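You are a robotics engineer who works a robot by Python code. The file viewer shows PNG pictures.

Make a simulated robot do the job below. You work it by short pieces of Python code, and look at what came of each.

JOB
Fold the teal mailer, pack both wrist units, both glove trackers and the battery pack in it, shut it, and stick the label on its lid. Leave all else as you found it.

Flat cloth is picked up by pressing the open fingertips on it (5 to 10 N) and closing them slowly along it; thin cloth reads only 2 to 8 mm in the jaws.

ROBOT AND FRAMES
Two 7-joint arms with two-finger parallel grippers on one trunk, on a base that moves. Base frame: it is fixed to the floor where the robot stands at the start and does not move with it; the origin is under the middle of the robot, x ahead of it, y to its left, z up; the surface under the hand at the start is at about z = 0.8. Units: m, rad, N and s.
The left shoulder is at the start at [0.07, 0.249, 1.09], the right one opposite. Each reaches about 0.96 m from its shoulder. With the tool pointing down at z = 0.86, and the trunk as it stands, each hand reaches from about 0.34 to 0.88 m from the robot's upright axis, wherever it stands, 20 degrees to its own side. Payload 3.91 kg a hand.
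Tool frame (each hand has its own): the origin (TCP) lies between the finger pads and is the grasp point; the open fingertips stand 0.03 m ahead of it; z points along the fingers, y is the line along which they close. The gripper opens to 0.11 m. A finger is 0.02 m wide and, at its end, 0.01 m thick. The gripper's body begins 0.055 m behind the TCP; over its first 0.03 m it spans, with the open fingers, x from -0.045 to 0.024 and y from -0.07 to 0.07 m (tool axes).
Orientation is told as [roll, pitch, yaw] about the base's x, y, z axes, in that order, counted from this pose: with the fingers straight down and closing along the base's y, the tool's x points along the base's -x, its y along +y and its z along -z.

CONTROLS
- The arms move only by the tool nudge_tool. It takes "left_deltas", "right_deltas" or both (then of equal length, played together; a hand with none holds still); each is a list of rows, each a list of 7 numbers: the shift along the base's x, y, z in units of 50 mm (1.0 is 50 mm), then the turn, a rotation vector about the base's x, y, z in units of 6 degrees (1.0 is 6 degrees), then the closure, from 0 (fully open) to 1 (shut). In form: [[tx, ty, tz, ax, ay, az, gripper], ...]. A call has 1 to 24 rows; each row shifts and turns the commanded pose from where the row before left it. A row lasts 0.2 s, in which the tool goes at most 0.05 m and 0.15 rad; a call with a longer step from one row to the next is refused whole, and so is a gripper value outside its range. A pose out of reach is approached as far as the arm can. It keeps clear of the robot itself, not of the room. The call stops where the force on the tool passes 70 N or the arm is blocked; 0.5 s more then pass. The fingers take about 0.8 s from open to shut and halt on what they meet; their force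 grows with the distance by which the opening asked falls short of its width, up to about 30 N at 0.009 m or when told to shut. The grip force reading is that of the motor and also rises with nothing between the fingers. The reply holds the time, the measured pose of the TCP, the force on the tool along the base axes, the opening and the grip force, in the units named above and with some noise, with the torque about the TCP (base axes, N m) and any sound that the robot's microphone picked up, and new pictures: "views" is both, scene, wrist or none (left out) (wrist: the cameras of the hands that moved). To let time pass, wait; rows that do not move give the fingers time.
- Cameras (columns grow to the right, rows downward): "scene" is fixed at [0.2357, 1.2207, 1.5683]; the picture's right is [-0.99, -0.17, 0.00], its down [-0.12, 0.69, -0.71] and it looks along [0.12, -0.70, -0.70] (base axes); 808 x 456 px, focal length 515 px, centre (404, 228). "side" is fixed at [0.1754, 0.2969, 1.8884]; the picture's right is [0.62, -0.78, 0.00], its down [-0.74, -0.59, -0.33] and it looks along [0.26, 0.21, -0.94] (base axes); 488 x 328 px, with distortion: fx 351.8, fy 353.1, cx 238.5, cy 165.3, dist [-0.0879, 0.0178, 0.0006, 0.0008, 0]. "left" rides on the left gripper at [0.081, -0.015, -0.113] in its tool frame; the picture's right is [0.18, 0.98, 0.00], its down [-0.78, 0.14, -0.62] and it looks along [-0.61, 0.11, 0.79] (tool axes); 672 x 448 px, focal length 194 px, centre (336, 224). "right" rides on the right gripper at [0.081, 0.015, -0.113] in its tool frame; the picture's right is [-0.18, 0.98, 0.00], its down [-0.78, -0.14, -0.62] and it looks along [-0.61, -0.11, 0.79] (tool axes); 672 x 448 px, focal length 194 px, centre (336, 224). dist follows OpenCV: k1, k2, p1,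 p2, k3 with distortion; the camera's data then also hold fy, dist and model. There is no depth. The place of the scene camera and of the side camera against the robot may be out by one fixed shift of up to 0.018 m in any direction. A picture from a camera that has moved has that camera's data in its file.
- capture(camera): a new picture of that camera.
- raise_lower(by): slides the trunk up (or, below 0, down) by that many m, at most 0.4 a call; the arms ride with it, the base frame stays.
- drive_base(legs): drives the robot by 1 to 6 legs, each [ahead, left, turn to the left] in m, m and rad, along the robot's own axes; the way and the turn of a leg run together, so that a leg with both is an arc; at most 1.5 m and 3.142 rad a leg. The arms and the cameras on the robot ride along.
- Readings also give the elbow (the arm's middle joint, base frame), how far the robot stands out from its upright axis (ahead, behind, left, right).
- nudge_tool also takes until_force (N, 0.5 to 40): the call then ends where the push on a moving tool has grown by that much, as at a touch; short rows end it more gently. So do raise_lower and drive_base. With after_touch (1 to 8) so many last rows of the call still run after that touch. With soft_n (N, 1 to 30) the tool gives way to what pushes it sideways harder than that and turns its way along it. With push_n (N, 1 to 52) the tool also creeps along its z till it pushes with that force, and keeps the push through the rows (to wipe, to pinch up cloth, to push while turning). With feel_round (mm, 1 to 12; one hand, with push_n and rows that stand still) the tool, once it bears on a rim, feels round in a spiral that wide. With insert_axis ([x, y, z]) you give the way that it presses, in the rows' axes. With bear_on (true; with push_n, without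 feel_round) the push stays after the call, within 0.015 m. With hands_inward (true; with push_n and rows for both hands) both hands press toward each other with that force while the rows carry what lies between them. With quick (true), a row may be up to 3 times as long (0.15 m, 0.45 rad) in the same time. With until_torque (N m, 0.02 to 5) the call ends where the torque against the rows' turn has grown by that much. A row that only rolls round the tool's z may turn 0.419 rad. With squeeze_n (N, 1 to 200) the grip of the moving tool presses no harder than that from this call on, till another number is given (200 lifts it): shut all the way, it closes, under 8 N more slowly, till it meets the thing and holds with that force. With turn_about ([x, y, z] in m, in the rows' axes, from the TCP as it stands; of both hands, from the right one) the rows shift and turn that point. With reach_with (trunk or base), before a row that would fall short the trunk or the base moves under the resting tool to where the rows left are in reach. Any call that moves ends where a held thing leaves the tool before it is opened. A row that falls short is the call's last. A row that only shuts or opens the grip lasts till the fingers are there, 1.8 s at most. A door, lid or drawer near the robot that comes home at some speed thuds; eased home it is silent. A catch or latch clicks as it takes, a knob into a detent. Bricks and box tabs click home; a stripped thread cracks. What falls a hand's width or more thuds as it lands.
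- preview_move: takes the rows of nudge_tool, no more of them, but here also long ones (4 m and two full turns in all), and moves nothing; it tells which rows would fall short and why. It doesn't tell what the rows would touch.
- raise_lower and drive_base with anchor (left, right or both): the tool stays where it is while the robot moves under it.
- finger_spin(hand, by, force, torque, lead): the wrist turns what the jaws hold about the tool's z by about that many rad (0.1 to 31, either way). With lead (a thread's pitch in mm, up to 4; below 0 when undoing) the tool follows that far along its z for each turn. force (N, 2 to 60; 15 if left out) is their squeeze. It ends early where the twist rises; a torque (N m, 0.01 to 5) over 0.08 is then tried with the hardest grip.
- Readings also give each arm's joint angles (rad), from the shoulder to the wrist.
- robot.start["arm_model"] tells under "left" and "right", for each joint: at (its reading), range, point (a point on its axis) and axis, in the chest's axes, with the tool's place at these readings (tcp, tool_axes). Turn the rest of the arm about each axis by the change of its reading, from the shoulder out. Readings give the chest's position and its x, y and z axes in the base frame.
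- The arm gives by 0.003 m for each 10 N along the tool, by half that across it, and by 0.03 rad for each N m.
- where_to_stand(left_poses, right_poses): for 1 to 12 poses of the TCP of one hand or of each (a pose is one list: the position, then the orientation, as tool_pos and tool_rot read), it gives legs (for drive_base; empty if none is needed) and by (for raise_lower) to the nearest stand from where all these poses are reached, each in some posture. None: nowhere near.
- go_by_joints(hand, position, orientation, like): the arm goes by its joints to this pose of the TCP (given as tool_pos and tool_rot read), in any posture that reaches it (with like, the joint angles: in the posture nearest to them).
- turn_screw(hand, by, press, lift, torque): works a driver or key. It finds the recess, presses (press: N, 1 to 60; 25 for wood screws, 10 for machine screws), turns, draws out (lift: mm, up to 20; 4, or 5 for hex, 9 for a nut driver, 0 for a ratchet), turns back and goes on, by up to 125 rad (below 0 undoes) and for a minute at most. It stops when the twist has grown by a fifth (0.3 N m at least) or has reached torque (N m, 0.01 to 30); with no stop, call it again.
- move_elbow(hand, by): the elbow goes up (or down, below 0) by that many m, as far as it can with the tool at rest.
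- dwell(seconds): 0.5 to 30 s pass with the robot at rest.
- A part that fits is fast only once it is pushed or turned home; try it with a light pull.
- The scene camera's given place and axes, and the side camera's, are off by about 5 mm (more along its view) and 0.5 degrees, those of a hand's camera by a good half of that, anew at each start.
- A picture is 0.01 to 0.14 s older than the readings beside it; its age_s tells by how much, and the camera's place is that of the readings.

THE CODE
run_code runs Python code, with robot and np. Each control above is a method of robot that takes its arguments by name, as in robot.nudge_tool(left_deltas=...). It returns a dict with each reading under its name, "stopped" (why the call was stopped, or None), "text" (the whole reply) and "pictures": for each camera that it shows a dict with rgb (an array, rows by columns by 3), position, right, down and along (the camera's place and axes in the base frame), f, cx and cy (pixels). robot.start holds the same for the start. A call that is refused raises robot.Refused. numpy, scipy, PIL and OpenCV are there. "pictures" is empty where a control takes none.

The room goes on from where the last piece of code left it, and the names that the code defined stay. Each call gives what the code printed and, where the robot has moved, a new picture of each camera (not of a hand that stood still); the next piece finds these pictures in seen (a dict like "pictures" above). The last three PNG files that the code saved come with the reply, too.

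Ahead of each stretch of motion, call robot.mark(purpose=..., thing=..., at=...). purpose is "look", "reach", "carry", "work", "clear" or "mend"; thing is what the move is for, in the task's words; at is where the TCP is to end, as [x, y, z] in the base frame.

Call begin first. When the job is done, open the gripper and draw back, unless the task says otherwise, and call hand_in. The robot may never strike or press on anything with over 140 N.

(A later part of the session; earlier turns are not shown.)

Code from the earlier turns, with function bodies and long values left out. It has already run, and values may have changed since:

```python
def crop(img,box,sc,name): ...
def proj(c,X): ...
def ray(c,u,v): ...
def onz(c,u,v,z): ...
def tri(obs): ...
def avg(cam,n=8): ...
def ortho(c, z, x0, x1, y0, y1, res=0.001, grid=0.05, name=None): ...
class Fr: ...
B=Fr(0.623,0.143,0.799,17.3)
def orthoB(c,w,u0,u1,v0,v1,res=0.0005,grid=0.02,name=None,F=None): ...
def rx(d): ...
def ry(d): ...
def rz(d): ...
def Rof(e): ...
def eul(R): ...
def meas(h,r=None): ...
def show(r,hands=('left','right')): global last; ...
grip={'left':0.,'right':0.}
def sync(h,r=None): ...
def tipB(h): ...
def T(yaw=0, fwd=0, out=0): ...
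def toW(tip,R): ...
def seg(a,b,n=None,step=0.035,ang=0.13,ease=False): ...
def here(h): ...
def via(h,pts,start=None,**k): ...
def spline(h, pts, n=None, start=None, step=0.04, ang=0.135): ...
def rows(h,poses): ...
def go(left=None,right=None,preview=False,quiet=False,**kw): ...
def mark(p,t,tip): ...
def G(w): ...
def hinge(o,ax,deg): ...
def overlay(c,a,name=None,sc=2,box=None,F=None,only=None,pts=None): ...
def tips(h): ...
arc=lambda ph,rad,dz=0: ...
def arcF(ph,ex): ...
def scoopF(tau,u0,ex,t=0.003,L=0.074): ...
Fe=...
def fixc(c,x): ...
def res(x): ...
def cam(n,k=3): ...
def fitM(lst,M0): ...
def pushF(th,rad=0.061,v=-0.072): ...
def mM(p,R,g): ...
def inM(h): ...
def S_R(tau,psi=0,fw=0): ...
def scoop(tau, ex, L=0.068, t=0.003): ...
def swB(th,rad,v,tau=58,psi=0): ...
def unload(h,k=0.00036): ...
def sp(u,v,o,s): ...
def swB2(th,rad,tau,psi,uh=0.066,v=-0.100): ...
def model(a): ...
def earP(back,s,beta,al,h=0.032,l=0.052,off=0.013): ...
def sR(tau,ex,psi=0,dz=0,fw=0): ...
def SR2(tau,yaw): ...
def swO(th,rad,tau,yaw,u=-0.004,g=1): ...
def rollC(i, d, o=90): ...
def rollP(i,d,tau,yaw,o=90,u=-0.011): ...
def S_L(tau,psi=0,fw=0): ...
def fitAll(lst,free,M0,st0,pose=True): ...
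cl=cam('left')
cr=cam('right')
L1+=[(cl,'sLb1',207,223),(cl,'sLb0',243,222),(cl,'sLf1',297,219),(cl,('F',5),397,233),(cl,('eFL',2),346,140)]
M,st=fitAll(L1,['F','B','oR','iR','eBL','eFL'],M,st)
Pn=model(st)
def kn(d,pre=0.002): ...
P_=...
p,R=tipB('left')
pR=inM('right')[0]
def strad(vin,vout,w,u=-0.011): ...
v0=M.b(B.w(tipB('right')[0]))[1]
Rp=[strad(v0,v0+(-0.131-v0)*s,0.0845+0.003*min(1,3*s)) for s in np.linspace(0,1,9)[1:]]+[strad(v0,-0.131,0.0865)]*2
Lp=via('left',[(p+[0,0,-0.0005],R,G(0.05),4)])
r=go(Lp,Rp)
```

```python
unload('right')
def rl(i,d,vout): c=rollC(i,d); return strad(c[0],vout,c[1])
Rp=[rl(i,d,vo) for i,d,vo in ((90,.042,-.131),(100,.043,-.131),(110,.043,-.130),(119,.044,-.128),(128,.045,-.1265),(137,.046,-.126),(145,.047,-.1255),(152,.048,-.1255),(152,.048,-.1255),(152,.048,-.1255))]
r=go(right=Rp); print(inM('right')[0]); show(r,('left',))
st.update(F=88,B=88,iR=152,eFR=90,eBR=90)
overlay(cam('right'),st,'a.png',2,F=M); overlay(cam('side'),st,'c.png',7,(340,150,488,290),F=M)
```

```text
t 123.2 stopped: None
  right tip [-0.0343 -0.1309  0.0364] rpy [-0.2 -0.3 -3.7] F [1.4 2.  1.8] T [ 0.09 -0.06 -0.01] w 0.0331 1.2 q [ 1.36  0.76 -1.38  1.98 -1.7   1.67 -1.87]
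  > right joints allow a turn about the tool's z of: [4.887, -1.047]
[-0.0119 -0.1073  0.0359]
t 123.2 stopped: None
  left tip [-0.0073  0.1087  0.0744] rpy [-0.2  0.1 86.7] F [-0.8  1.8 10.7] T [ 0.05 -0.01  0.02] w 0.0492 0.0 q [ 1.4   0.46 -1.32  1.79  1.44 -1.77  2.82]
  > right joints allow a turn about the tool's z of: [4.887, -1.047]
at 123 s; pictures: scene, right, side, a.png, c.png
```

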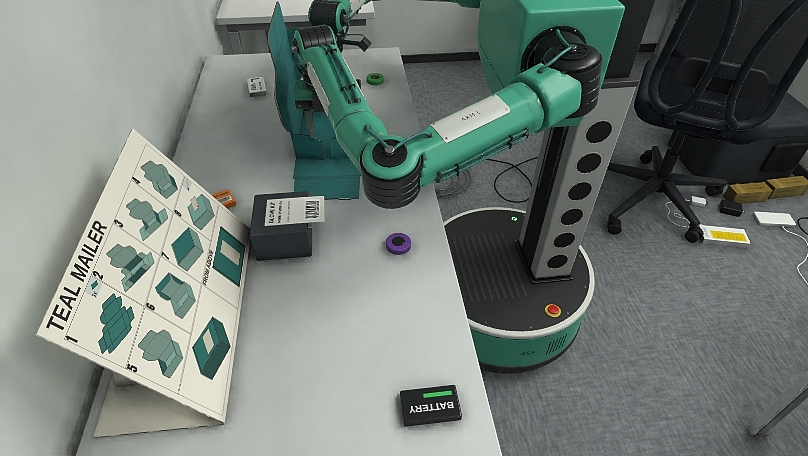

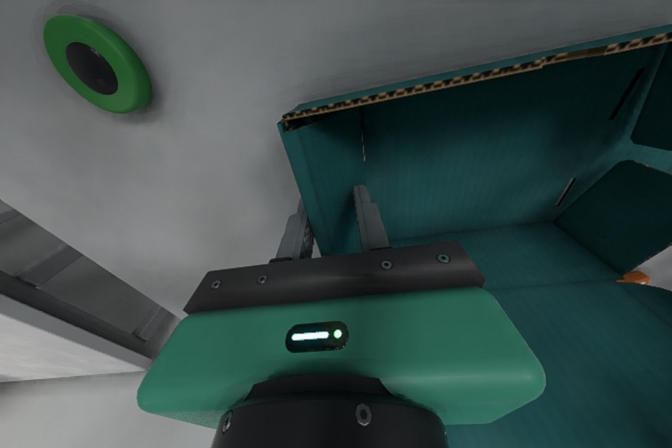

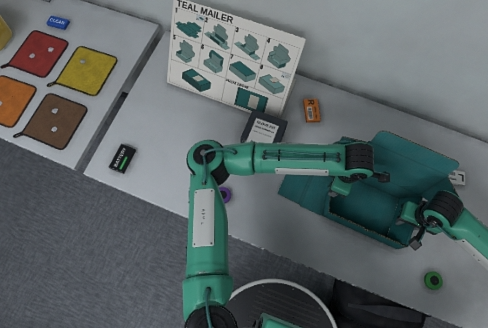

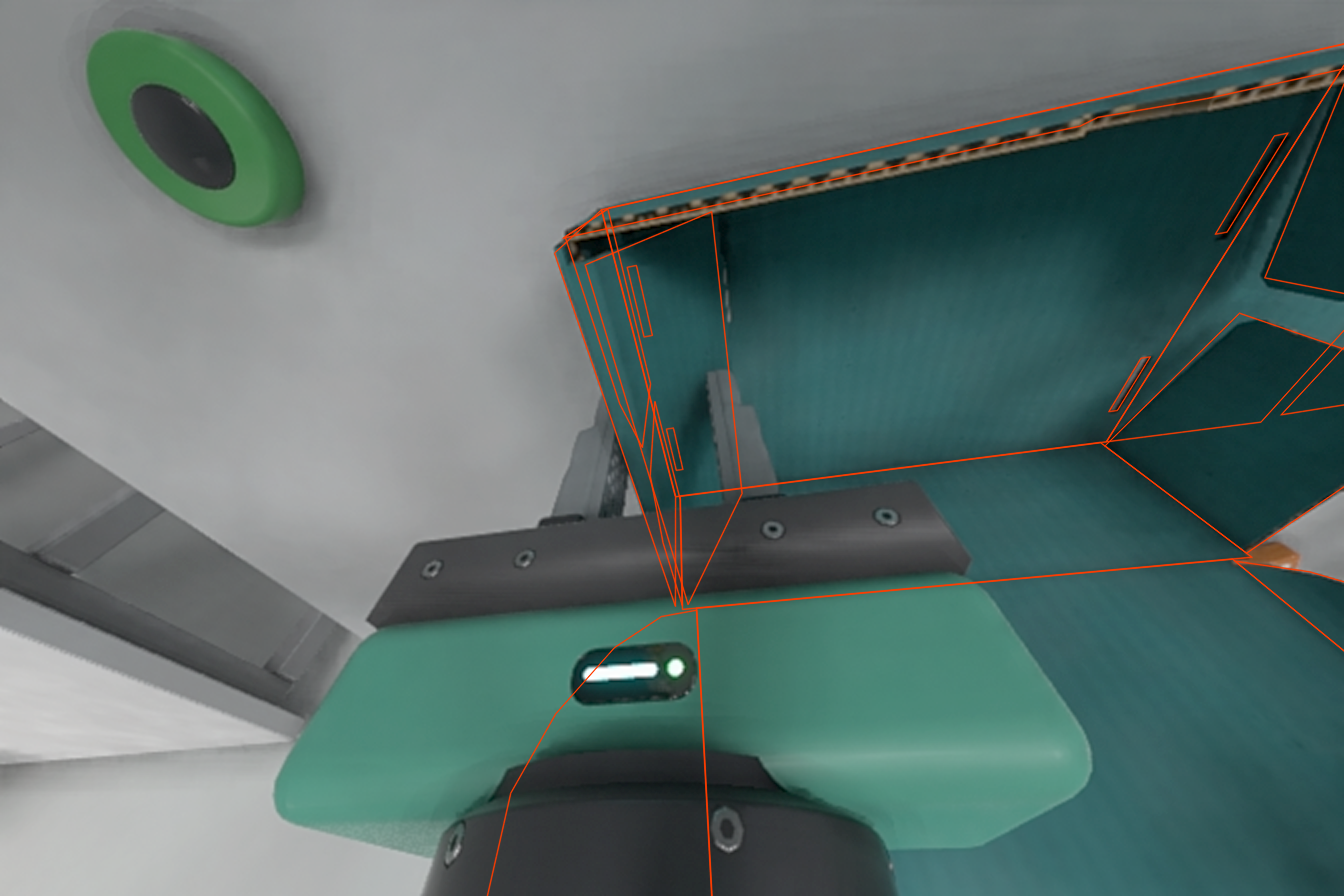

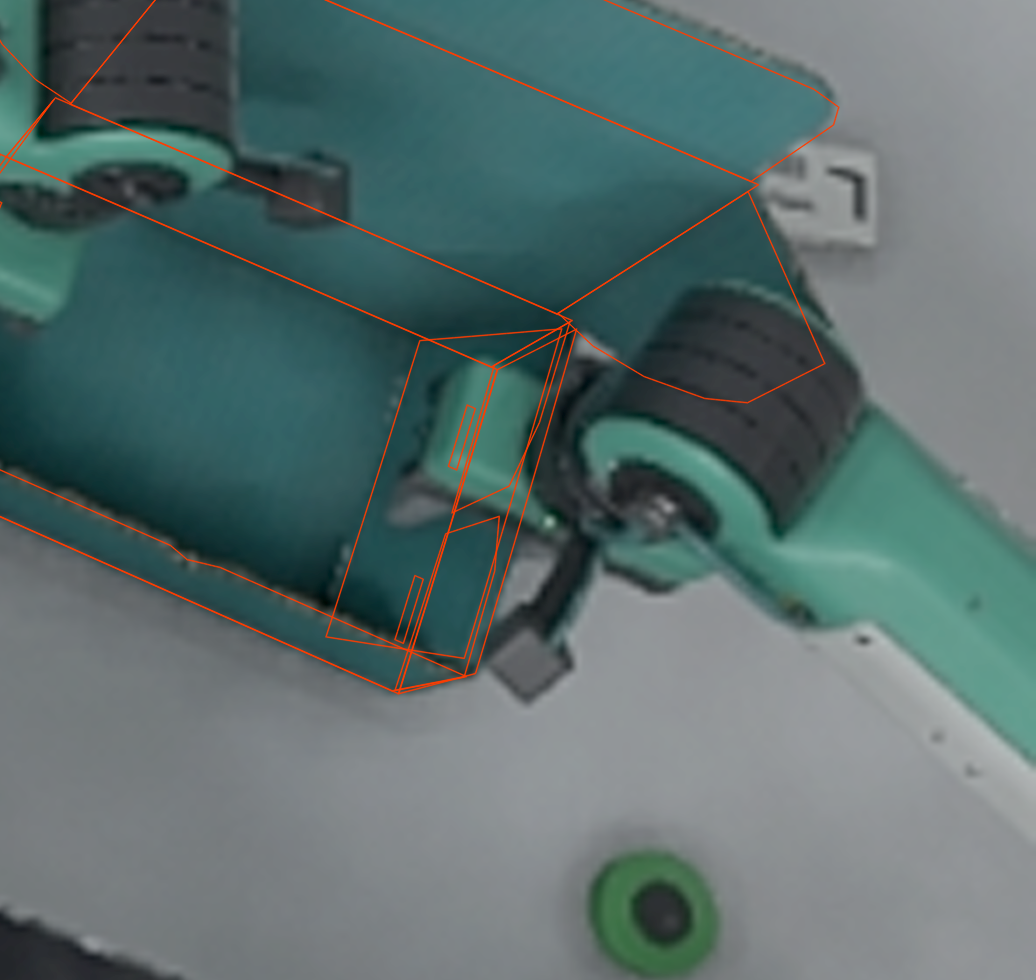

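```python
Rp=[strad(vi,-0.1265,w) for vi,w in ((-0.098,.029),(-0.103,.026),(-0.108,.023),(-0.112,.022),(-0.1155,.022))]+[mM((-0.011,-0.1212,0.022),T(),G(w)) for w in (0.007,0.003,0.003,0.003)]
r=go(right=Rp); print(inM('right')[0]); show(r,('left',))
st.update(iR=180)
overlay(cam('right'),st,'a.png',2,F=M,only=['floor','sR1','sR-1'])
```

```text
t 125.1 stopped: None
  right tip [-0.0343 -0.1377  0.0319] rpy [ 1.4 -0.4 -3.7] F [ 0.1 11.2 21.5] T [ 0.77  0.11 -0.01] w 0.0201 27.4 q [ 1.34  0.79 -1.37  1.99 -1.7   1.64 -1.91]
  > right joints allow a turn about the tool's z of: [4.887, -1.047]
[-0.0114 -0.1141  0.0314]
t 125.1 stopped: None
  left tip [-0.0077  0.1085  0.0729] rpy [-0.2  0.2 86.7] F [0.2 0.6 9.4] T [ 0.07 -0.    0.01] w 0.0498 0.0 q [ 1.39  0.46 -1.32  1.79  1.44 -1.77  2.82]
  > right joints allow a turn about the tool's z of: [4.887, -1.047]
at 125 s; pictures: scene, right, side, a.png
```

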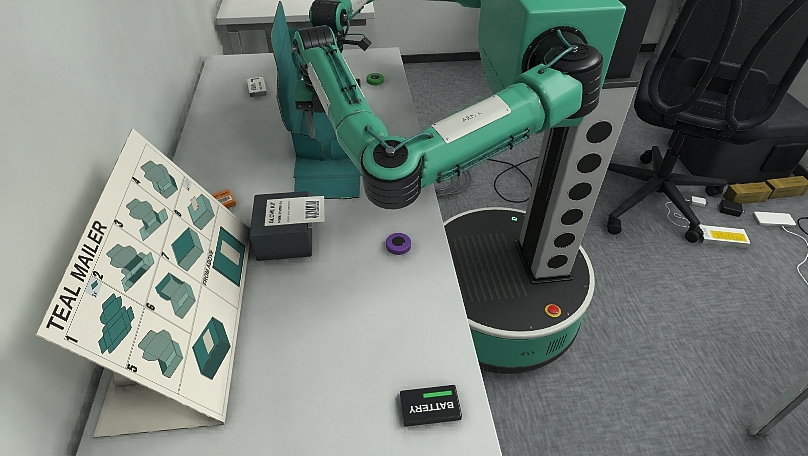

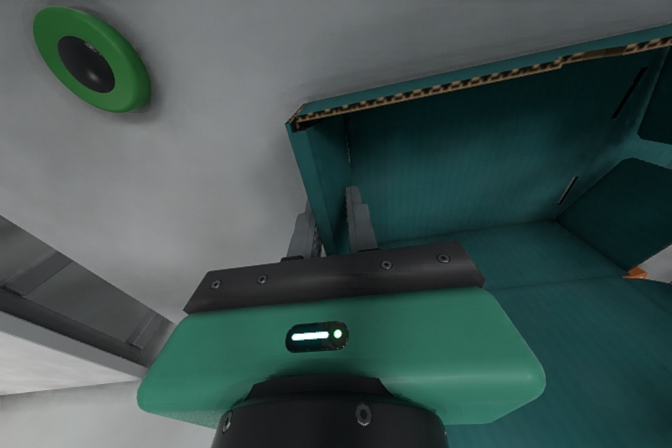

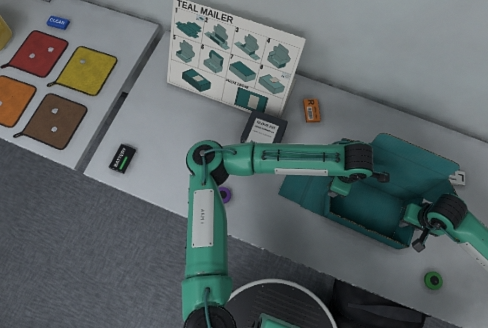

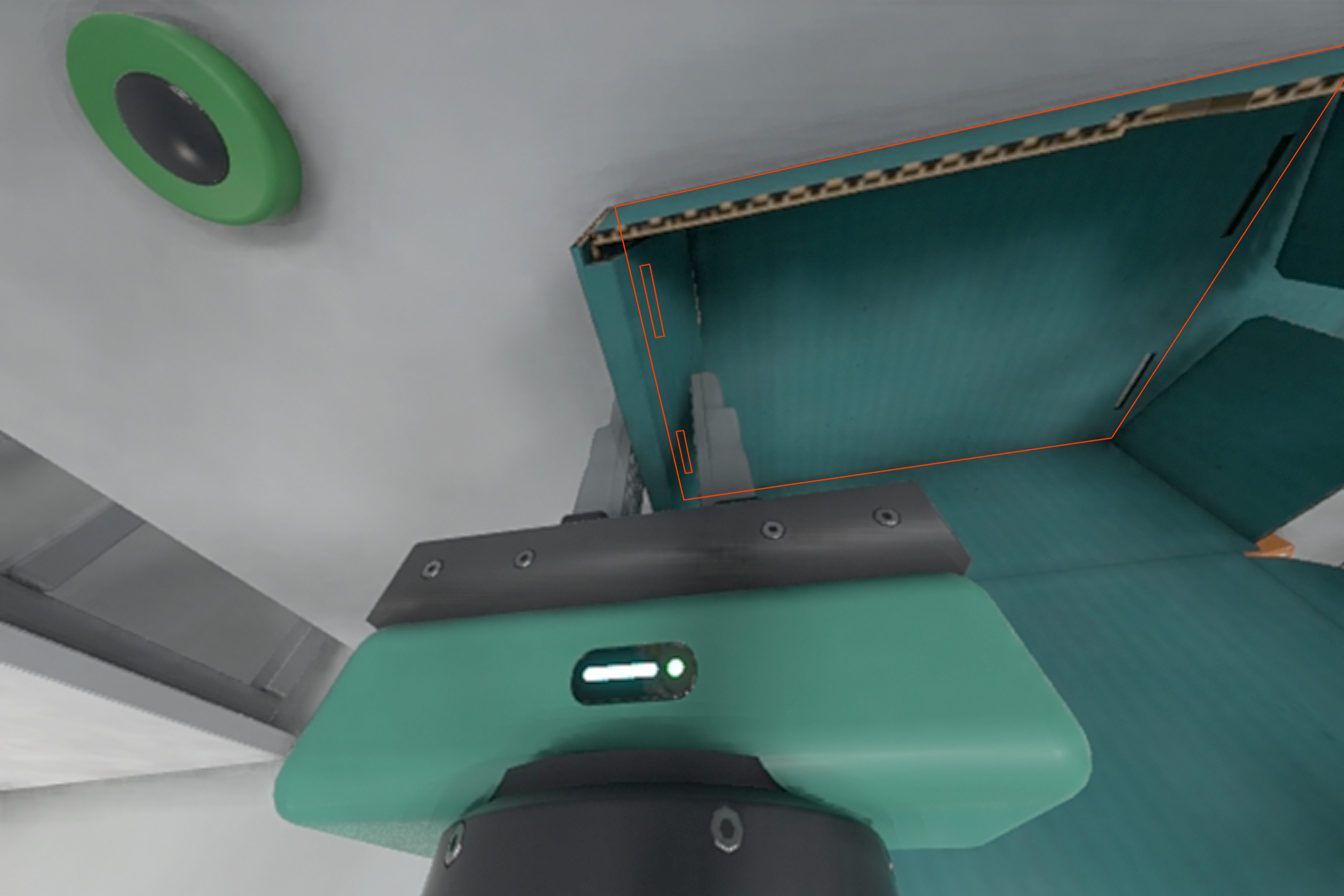

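```python
import inspect
print(st)
c=cam('right'); from PIL import Image
Image.fromarray(c['rgb'].astype(np.uint8)).resize((1344,896),Image.LANCZOS).save('r.png')
c=cam('scene'); crop(c,(160,0,440,230),5,'s.png') if False else None
```

```text
{'F': 88, 'B': 88, 'lid': -2, 'dR': 38, 'eBR': 90, 'eFR': 90, 'oR': 90, 'iR': 180, 'eBL': 76, 'eFL': 76}
at 125 s; pictures: r.png
```

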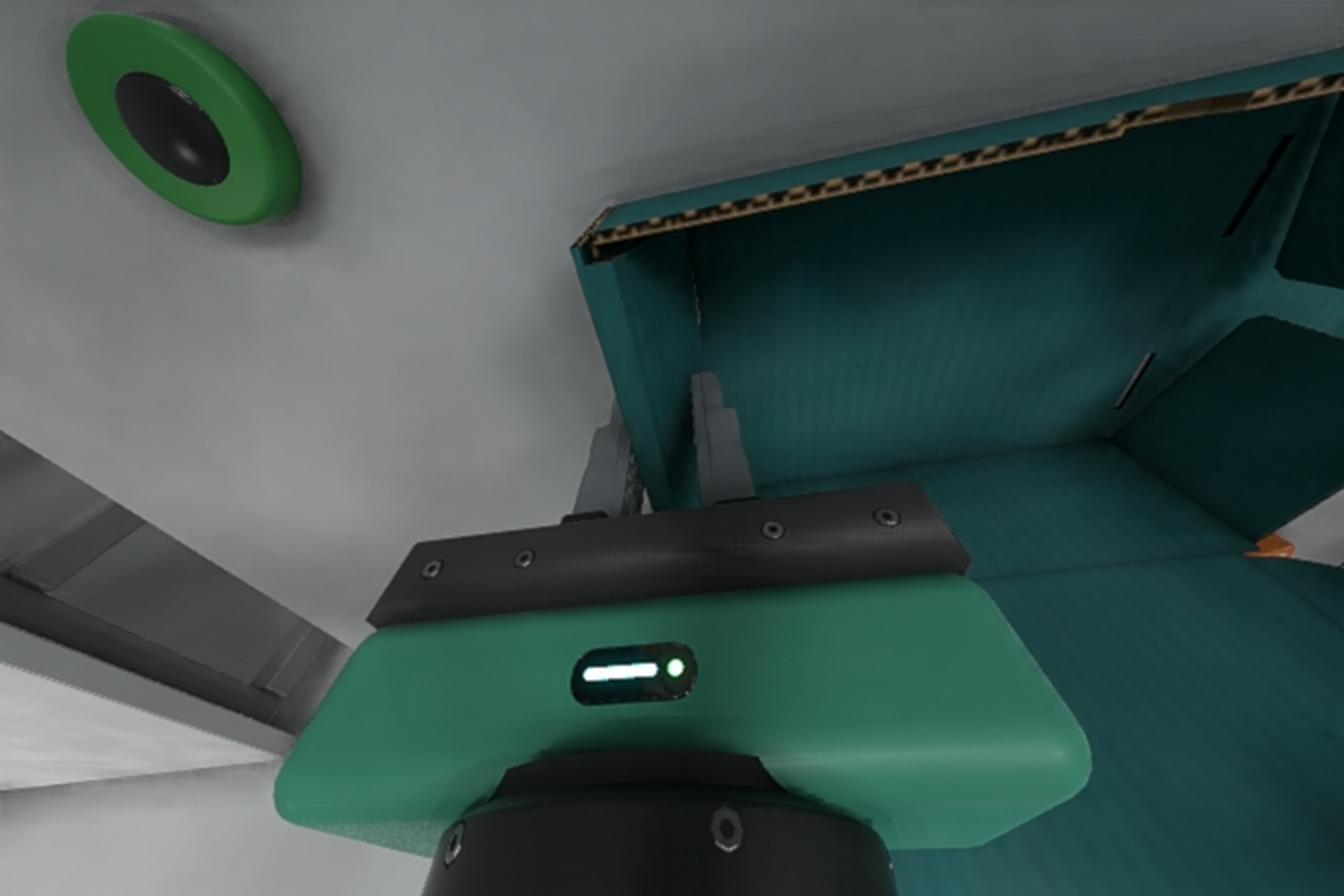

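```python
cr=cam('right'); cl=cam('left'); cs=cam('side')
def br(img,g=0.55): return (255*(img/255.)**g).astype(np.uint8)
crop(br(cr['rgb']),(260,80,420,280),6,'a.png')
crop(br(cl['rgb']),(150,0,560,260),3,'b.png')
crop(br(cs['rgb'],0.7),(260,100,488,280),6,'c.png')
print(inM('right'),inM('left'))
```

```text
(array([-0.0114, -0.1141,  0.0314]), array([[-1.    ,  0.0052,  0.0071],
       [ 0.0054,  0.9997,  0.025 ],
       [-0.007 ,  0.025 , -0.9997]])) (array([0.0007, 0.1332, 0.0724]), array([[ 0.0018, -1.    ,  0.003 ],
       [-1.    , -0.0018, -0.004 ],
       [ 0.004 , -0.003 , -1.    ]]))
at 125 s; pictures: a.png, b.png, c.png
```

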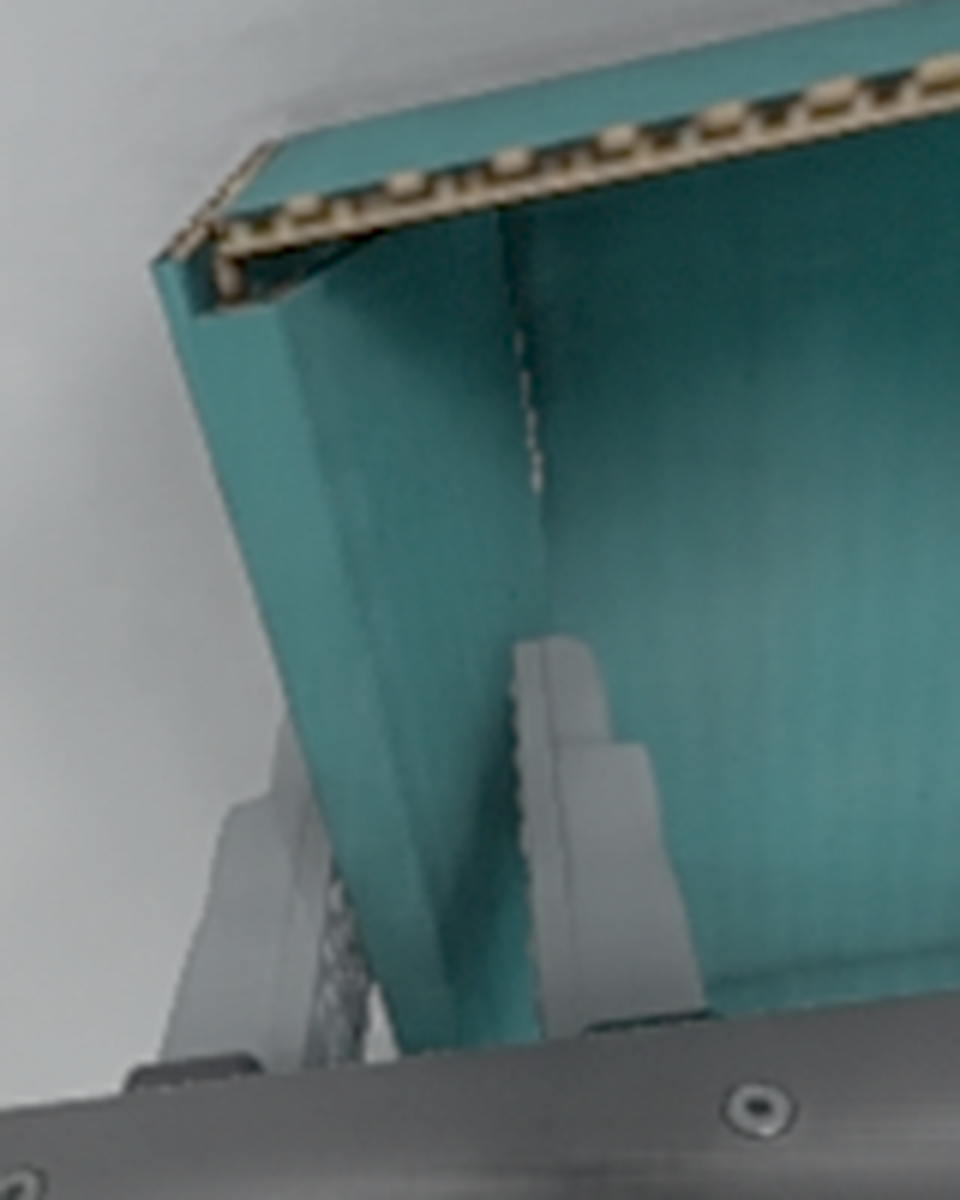

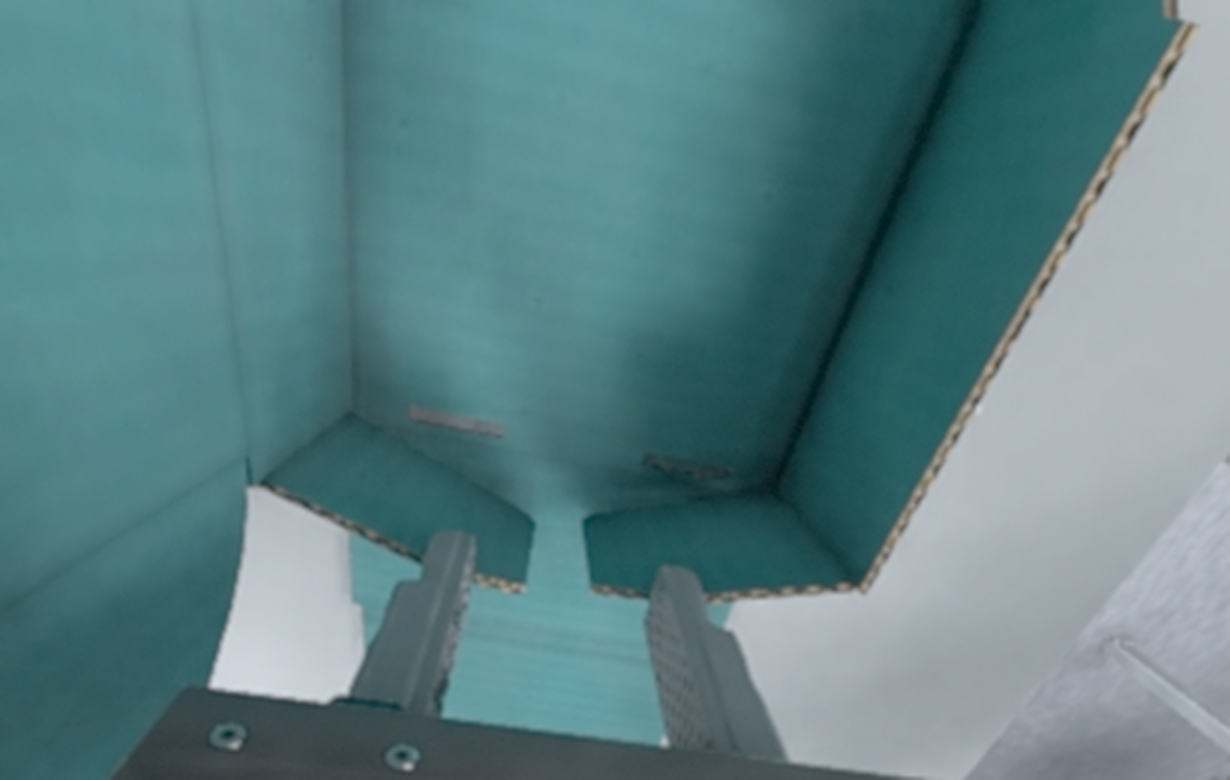

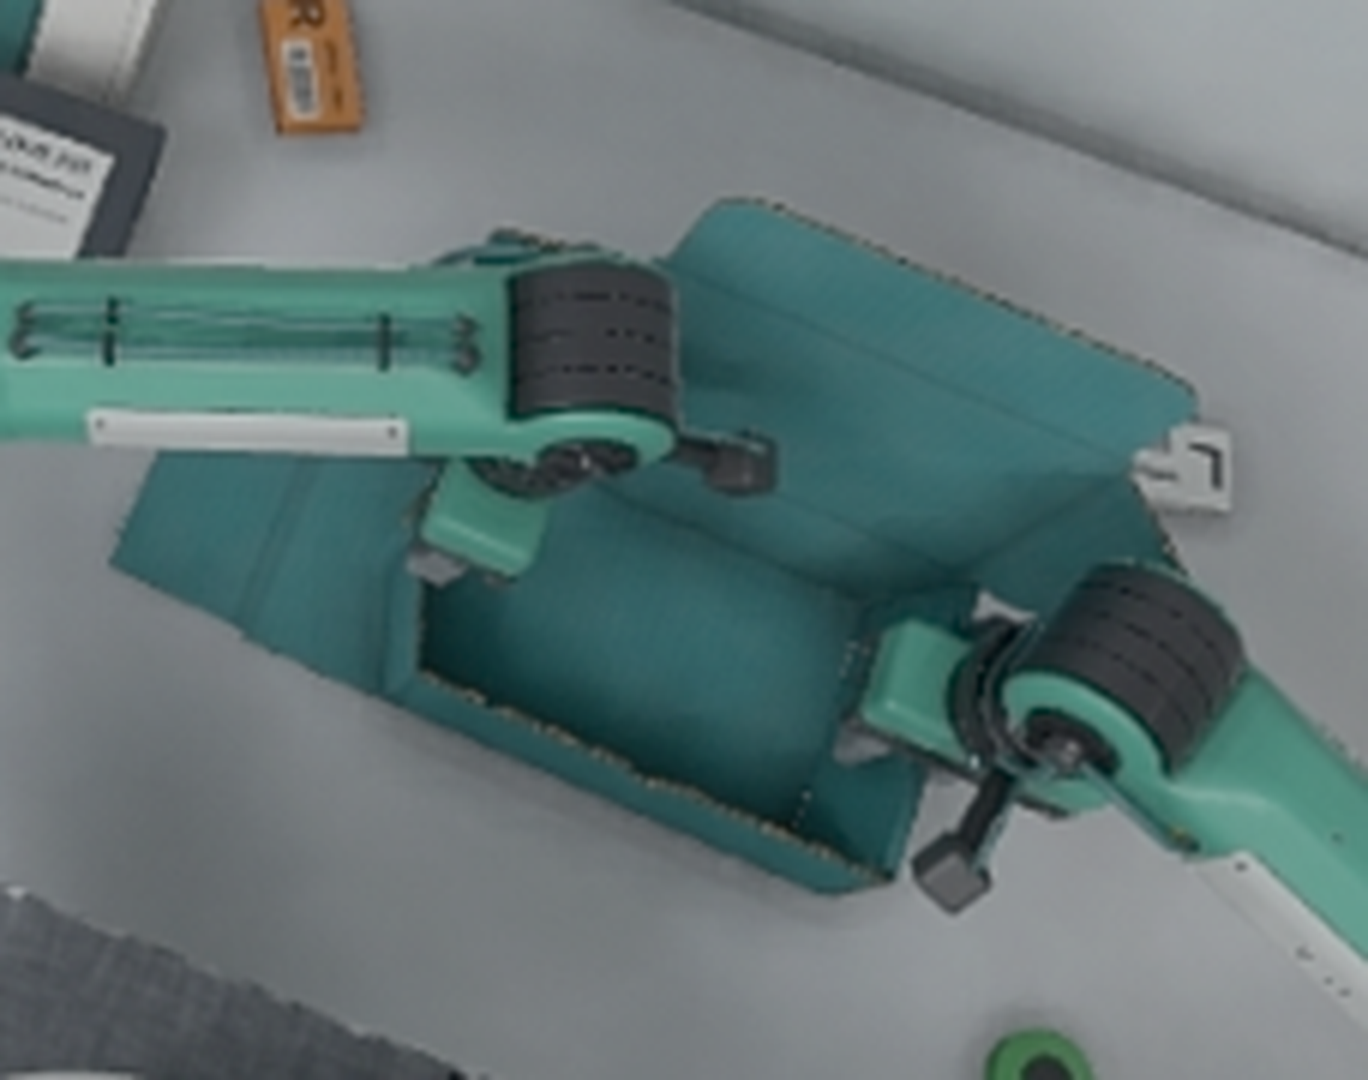

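```python
mark('work','right inner wall of the mailer',mM((-0.011,-0.1195,0.034),T(),0)[0])
g=grip['right']; print(g, M.b(B.w(tipB('right')[0])))
p=via('right',[(*mM((-0.011,-0.1195,0.034),T(),1.0),3),(*mM((-0.011,-0.1195,0.034),T(),1.0),3)])
r=go(right=p); show(r,('left',)); print(inM('right')[0])
```

```text
0.9727272727272728 [-0.011  -0.1212  0.022 ]
t 126.4 stopped: None
  right tip [-0.0357 -0.1415  0.0354] rpy [ 0.7 -0.2 -3.7] F [1.2 1.8 1.8] T [ 0.54 -0.06 -0.02] w 0.0187 22.5 q [ 1.35  0.79 -1.37  1.99 -1.7   1.66 -1.9 ]
  > right joints allow a turn about the tool's z of: [4.887, -1.047]
t 126.4 stopped: None
  left tip [-0.0059  0.1081  0.0724] rpy [-0.2  0.1 86.7] F [0.9 0.9 7.6] T [ 0.05 -0.01  0.  ] w 0.0498 0.0 q [ 1.39  0.46 -1.32  1.79  1.44 -1.77  2.82]
  > right joints allow a turn about the tool's z of: [4.887, -1.047]
[-0.0126 -0.118   0.0349]
at 126 s; pictures: scene, right, side
```

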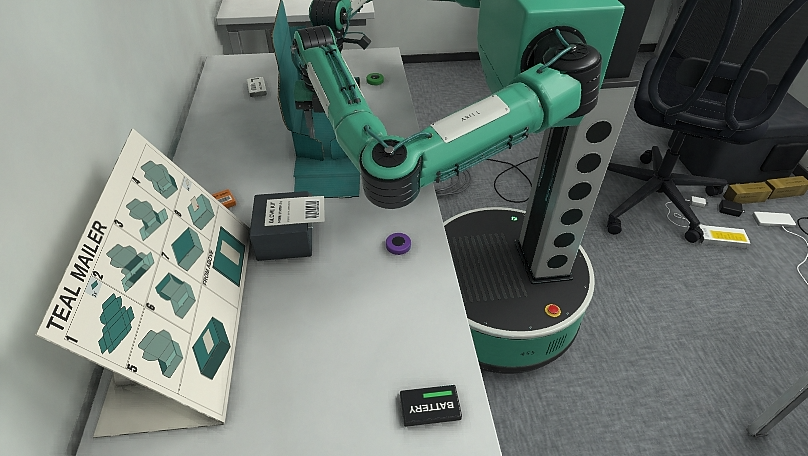

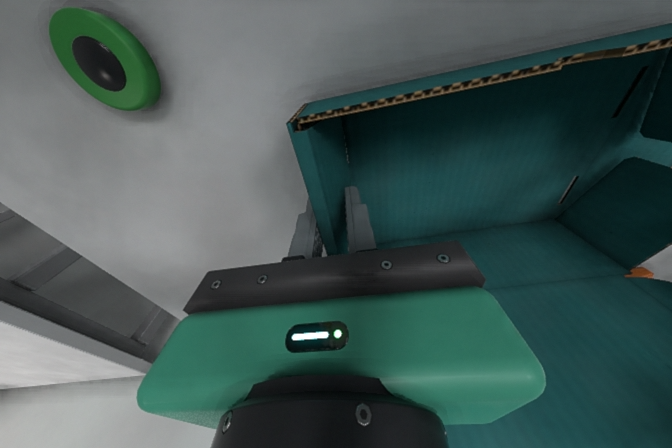

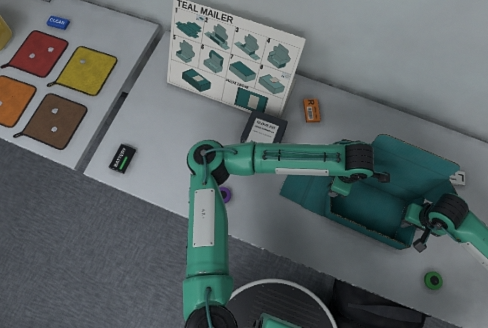

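```python
print(Fe)
cr=cam('right'); cl=cam('left'); cs=cam('side')
crop(br(cr['rgb']),(270,80,400,280),6,'a.png')
overlay(cr,{**st,'iR':166},'b.png',6,(270,80,400,280),F=M)
overlay(cs,{**st,'iR':166},'c.png',8,(320,160,450,260),F=M)
```

```text
{'FL': (-0.0815, 0.122), 'FR': (-0.0815, -0.122), 'BR': (0.0815, -0.122), 'BL': (0.0815, 0.122), 'LIf': (-0.073, 0.278), 'LIb': (0.073, 0.278), 'RIf': (-0.073, -0.278), 'RIb': (0.073, -0.278), 'FWl': (-0.154, 0.12), 'FWr': (-0.154, -0.12), 'eFL': (-0.136, 0.195), 'eFR': (-0.136, -0.195), 'nL': (-0.154, 0.011), 'nR': (-0.154, -0.011), 'LOf': (-0.08, 0.1985), 'LOb': (0.08, 0.1985), 'eBL': (0.137, 0.195), 'sRf0': (-0.058, -0.1165), 'sRf1': (-0.027, -0.1165), 'sRb0': (0.027, -0.1165), 'sRb1': (0.058, -0.1165), 'sLf0': (-0.058, 0.1165), 'sLf1': (-0.027, 0.1165), 'lidFL': (0.309, 0.112), 'lidFR': (0.309, -0.112), 'dRf': (0.281, -0.181), 'dLf': (0.281, 0.181), 'eFRb': (-0.083, -0.195), 'eFLb': (-0.083, 0.195), 'sLb0': (0.027, 0.1165), 'sLb1': (0.058, 0.1165)}
at 126 s; pictures: a.png, b.png, c.png
```

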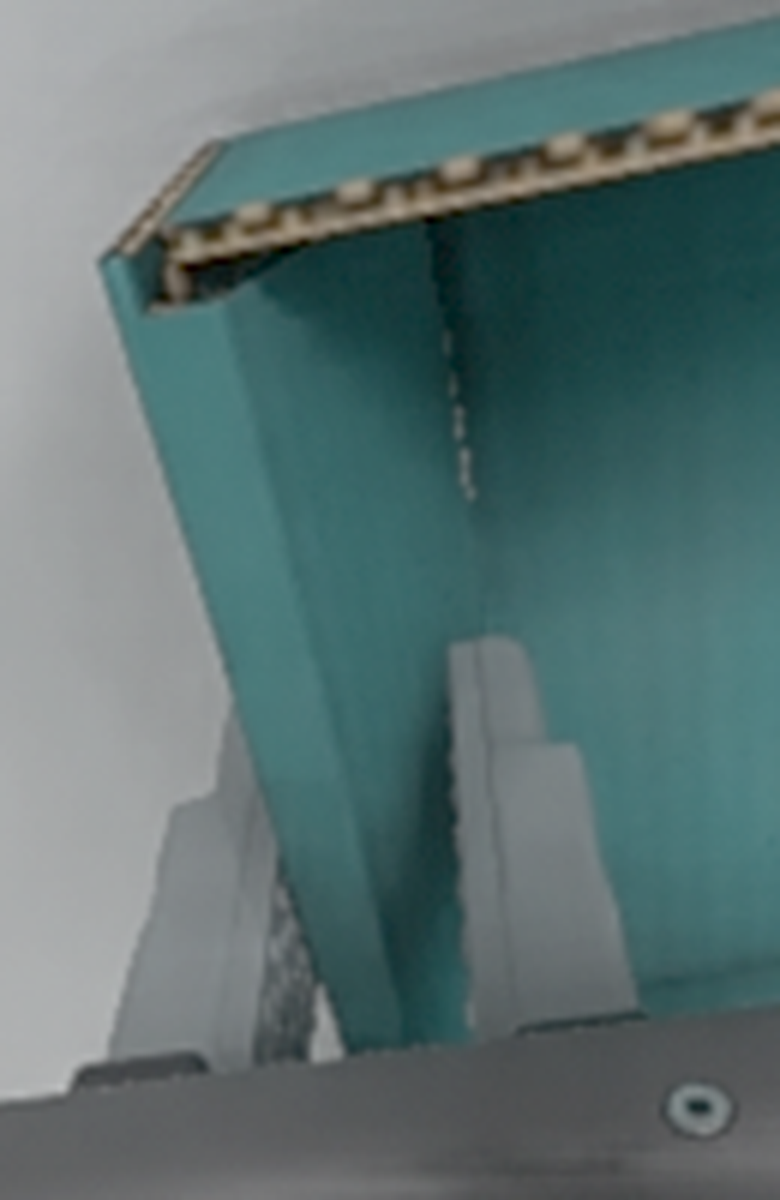

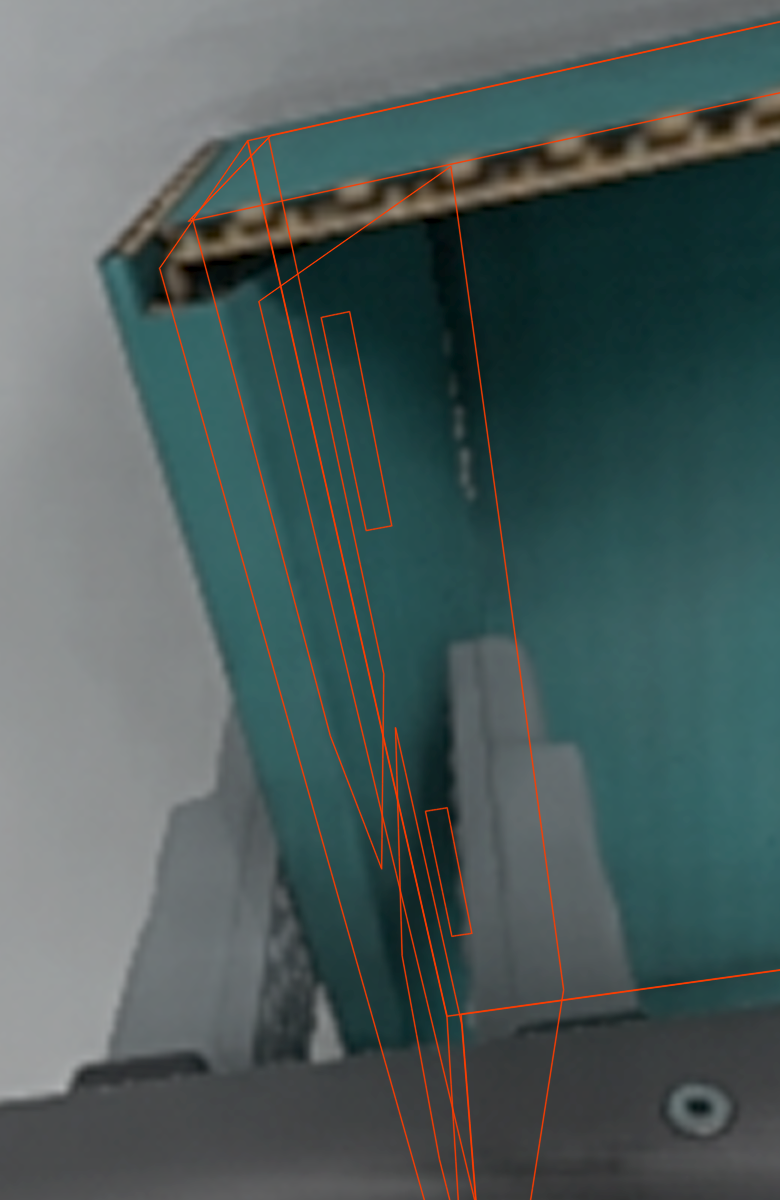

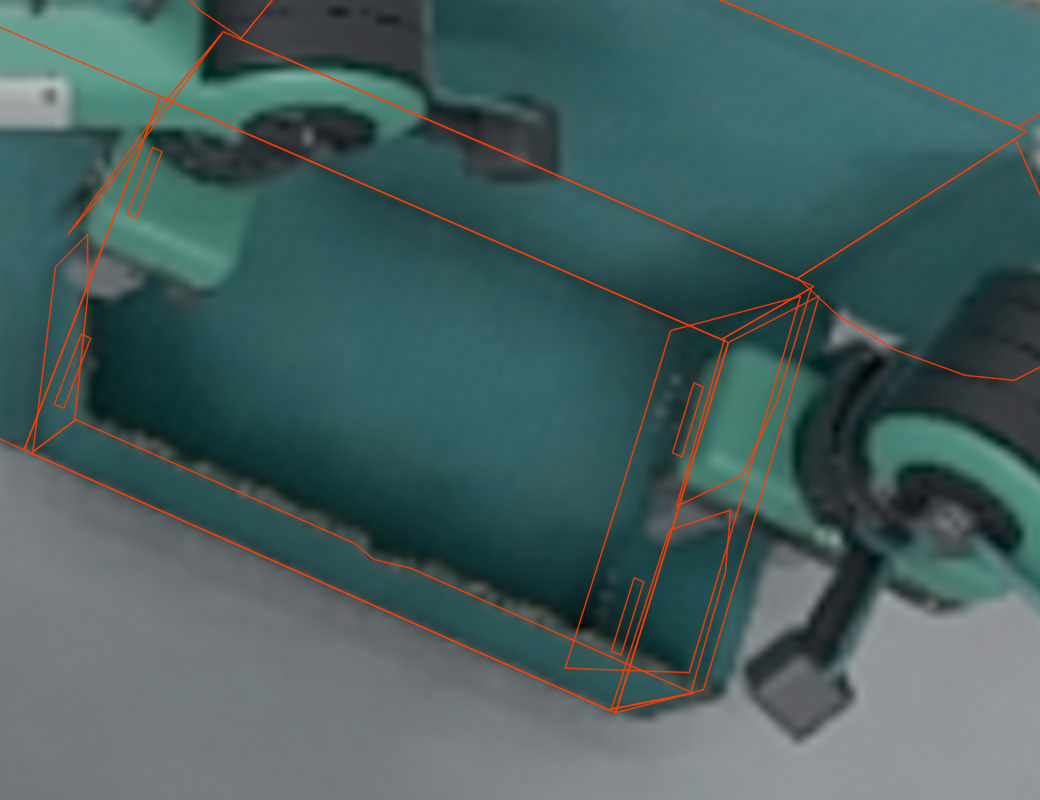

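```python
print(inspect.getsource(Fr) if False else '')
o=M.w((0,-0.0035,0)); M=Fr(o[0],o[1],0.7995,M.deg); print(B.b(M.o))
mark('mend','right inner wall of the mailer',mM((-0.011,-0.1195,0.007),T(),0)[0])
p=via('right',[(*strad(-0.097,-0.128,0.030),2),(*strad(-0.091,-0.128,0.0065),4),(*strad(-0.091,-0.128,0.0065),1)])
r=go(right=p); print(inM('right')[0])
```

```text
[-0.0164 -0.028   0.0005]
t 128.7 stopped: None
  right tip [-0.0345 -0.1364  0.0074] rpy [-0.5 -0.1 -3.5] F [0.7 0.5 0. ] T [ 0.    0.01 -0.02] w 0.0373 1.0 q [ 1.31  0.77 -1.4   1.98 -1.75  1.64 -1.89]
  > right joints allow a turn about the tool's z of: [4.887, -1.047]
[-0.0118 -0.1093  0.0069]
at 129 s; pictures: scene, right, side
```

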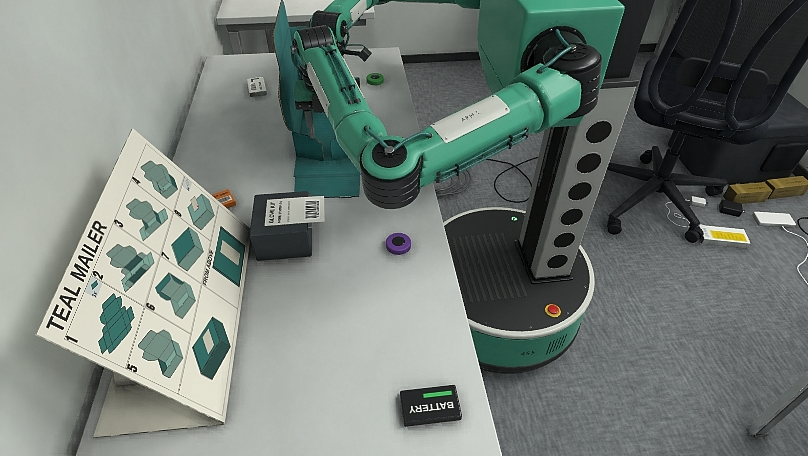

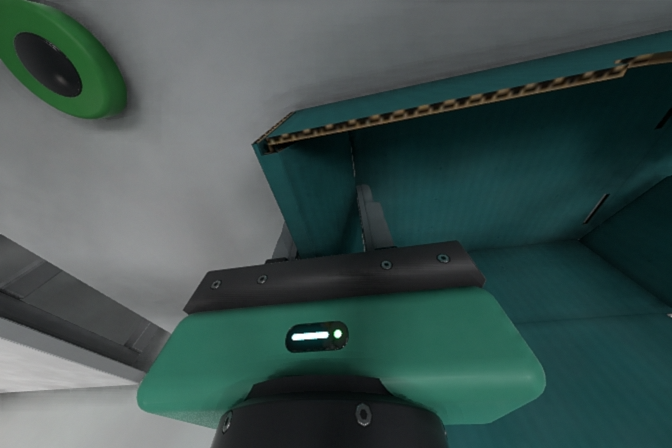

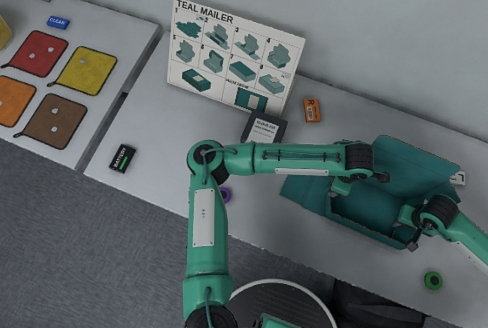

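```python
mark('work','right inner wall of the mailer',mM((-0.011,-0.1195,0.007),T(),0)[0])
p=via('right',[(*strad(-0.097,-0.1245,0.0065),1),(*mM((-0.011,-0.114,0.0075),T(),G(0.012)),2),(*mM((-0.011,-0.1175,0.0075),T(),1),2),(*mM((-0.011,-0.1175,0.0075),T(),1),2)])
r=go(right=p); print(inM('right')[0])
cr=cam('right'); crop(br(cr['rgb']),(240,90,420,280),6,'a.png')
```

```text
t 130.2 stopped: None
  right tip [-0.0358 -0.1445  0.0067] rpy [-0.6 -0.3 -3.7] F [ 0.5  2.9 -0.1] T [-0.08  0.    0.01] w 0.0089 30.4 q [ 1.31  0.79 -1.4   1.98 -1.75  1.64 -1.9 ]
  > right joints allow a turn about the tool's z of: [4.887, -1.047]
[-0.0125 -0.1175  0.0062]
at 130 s; pictures: scene, right, side, a.png
```

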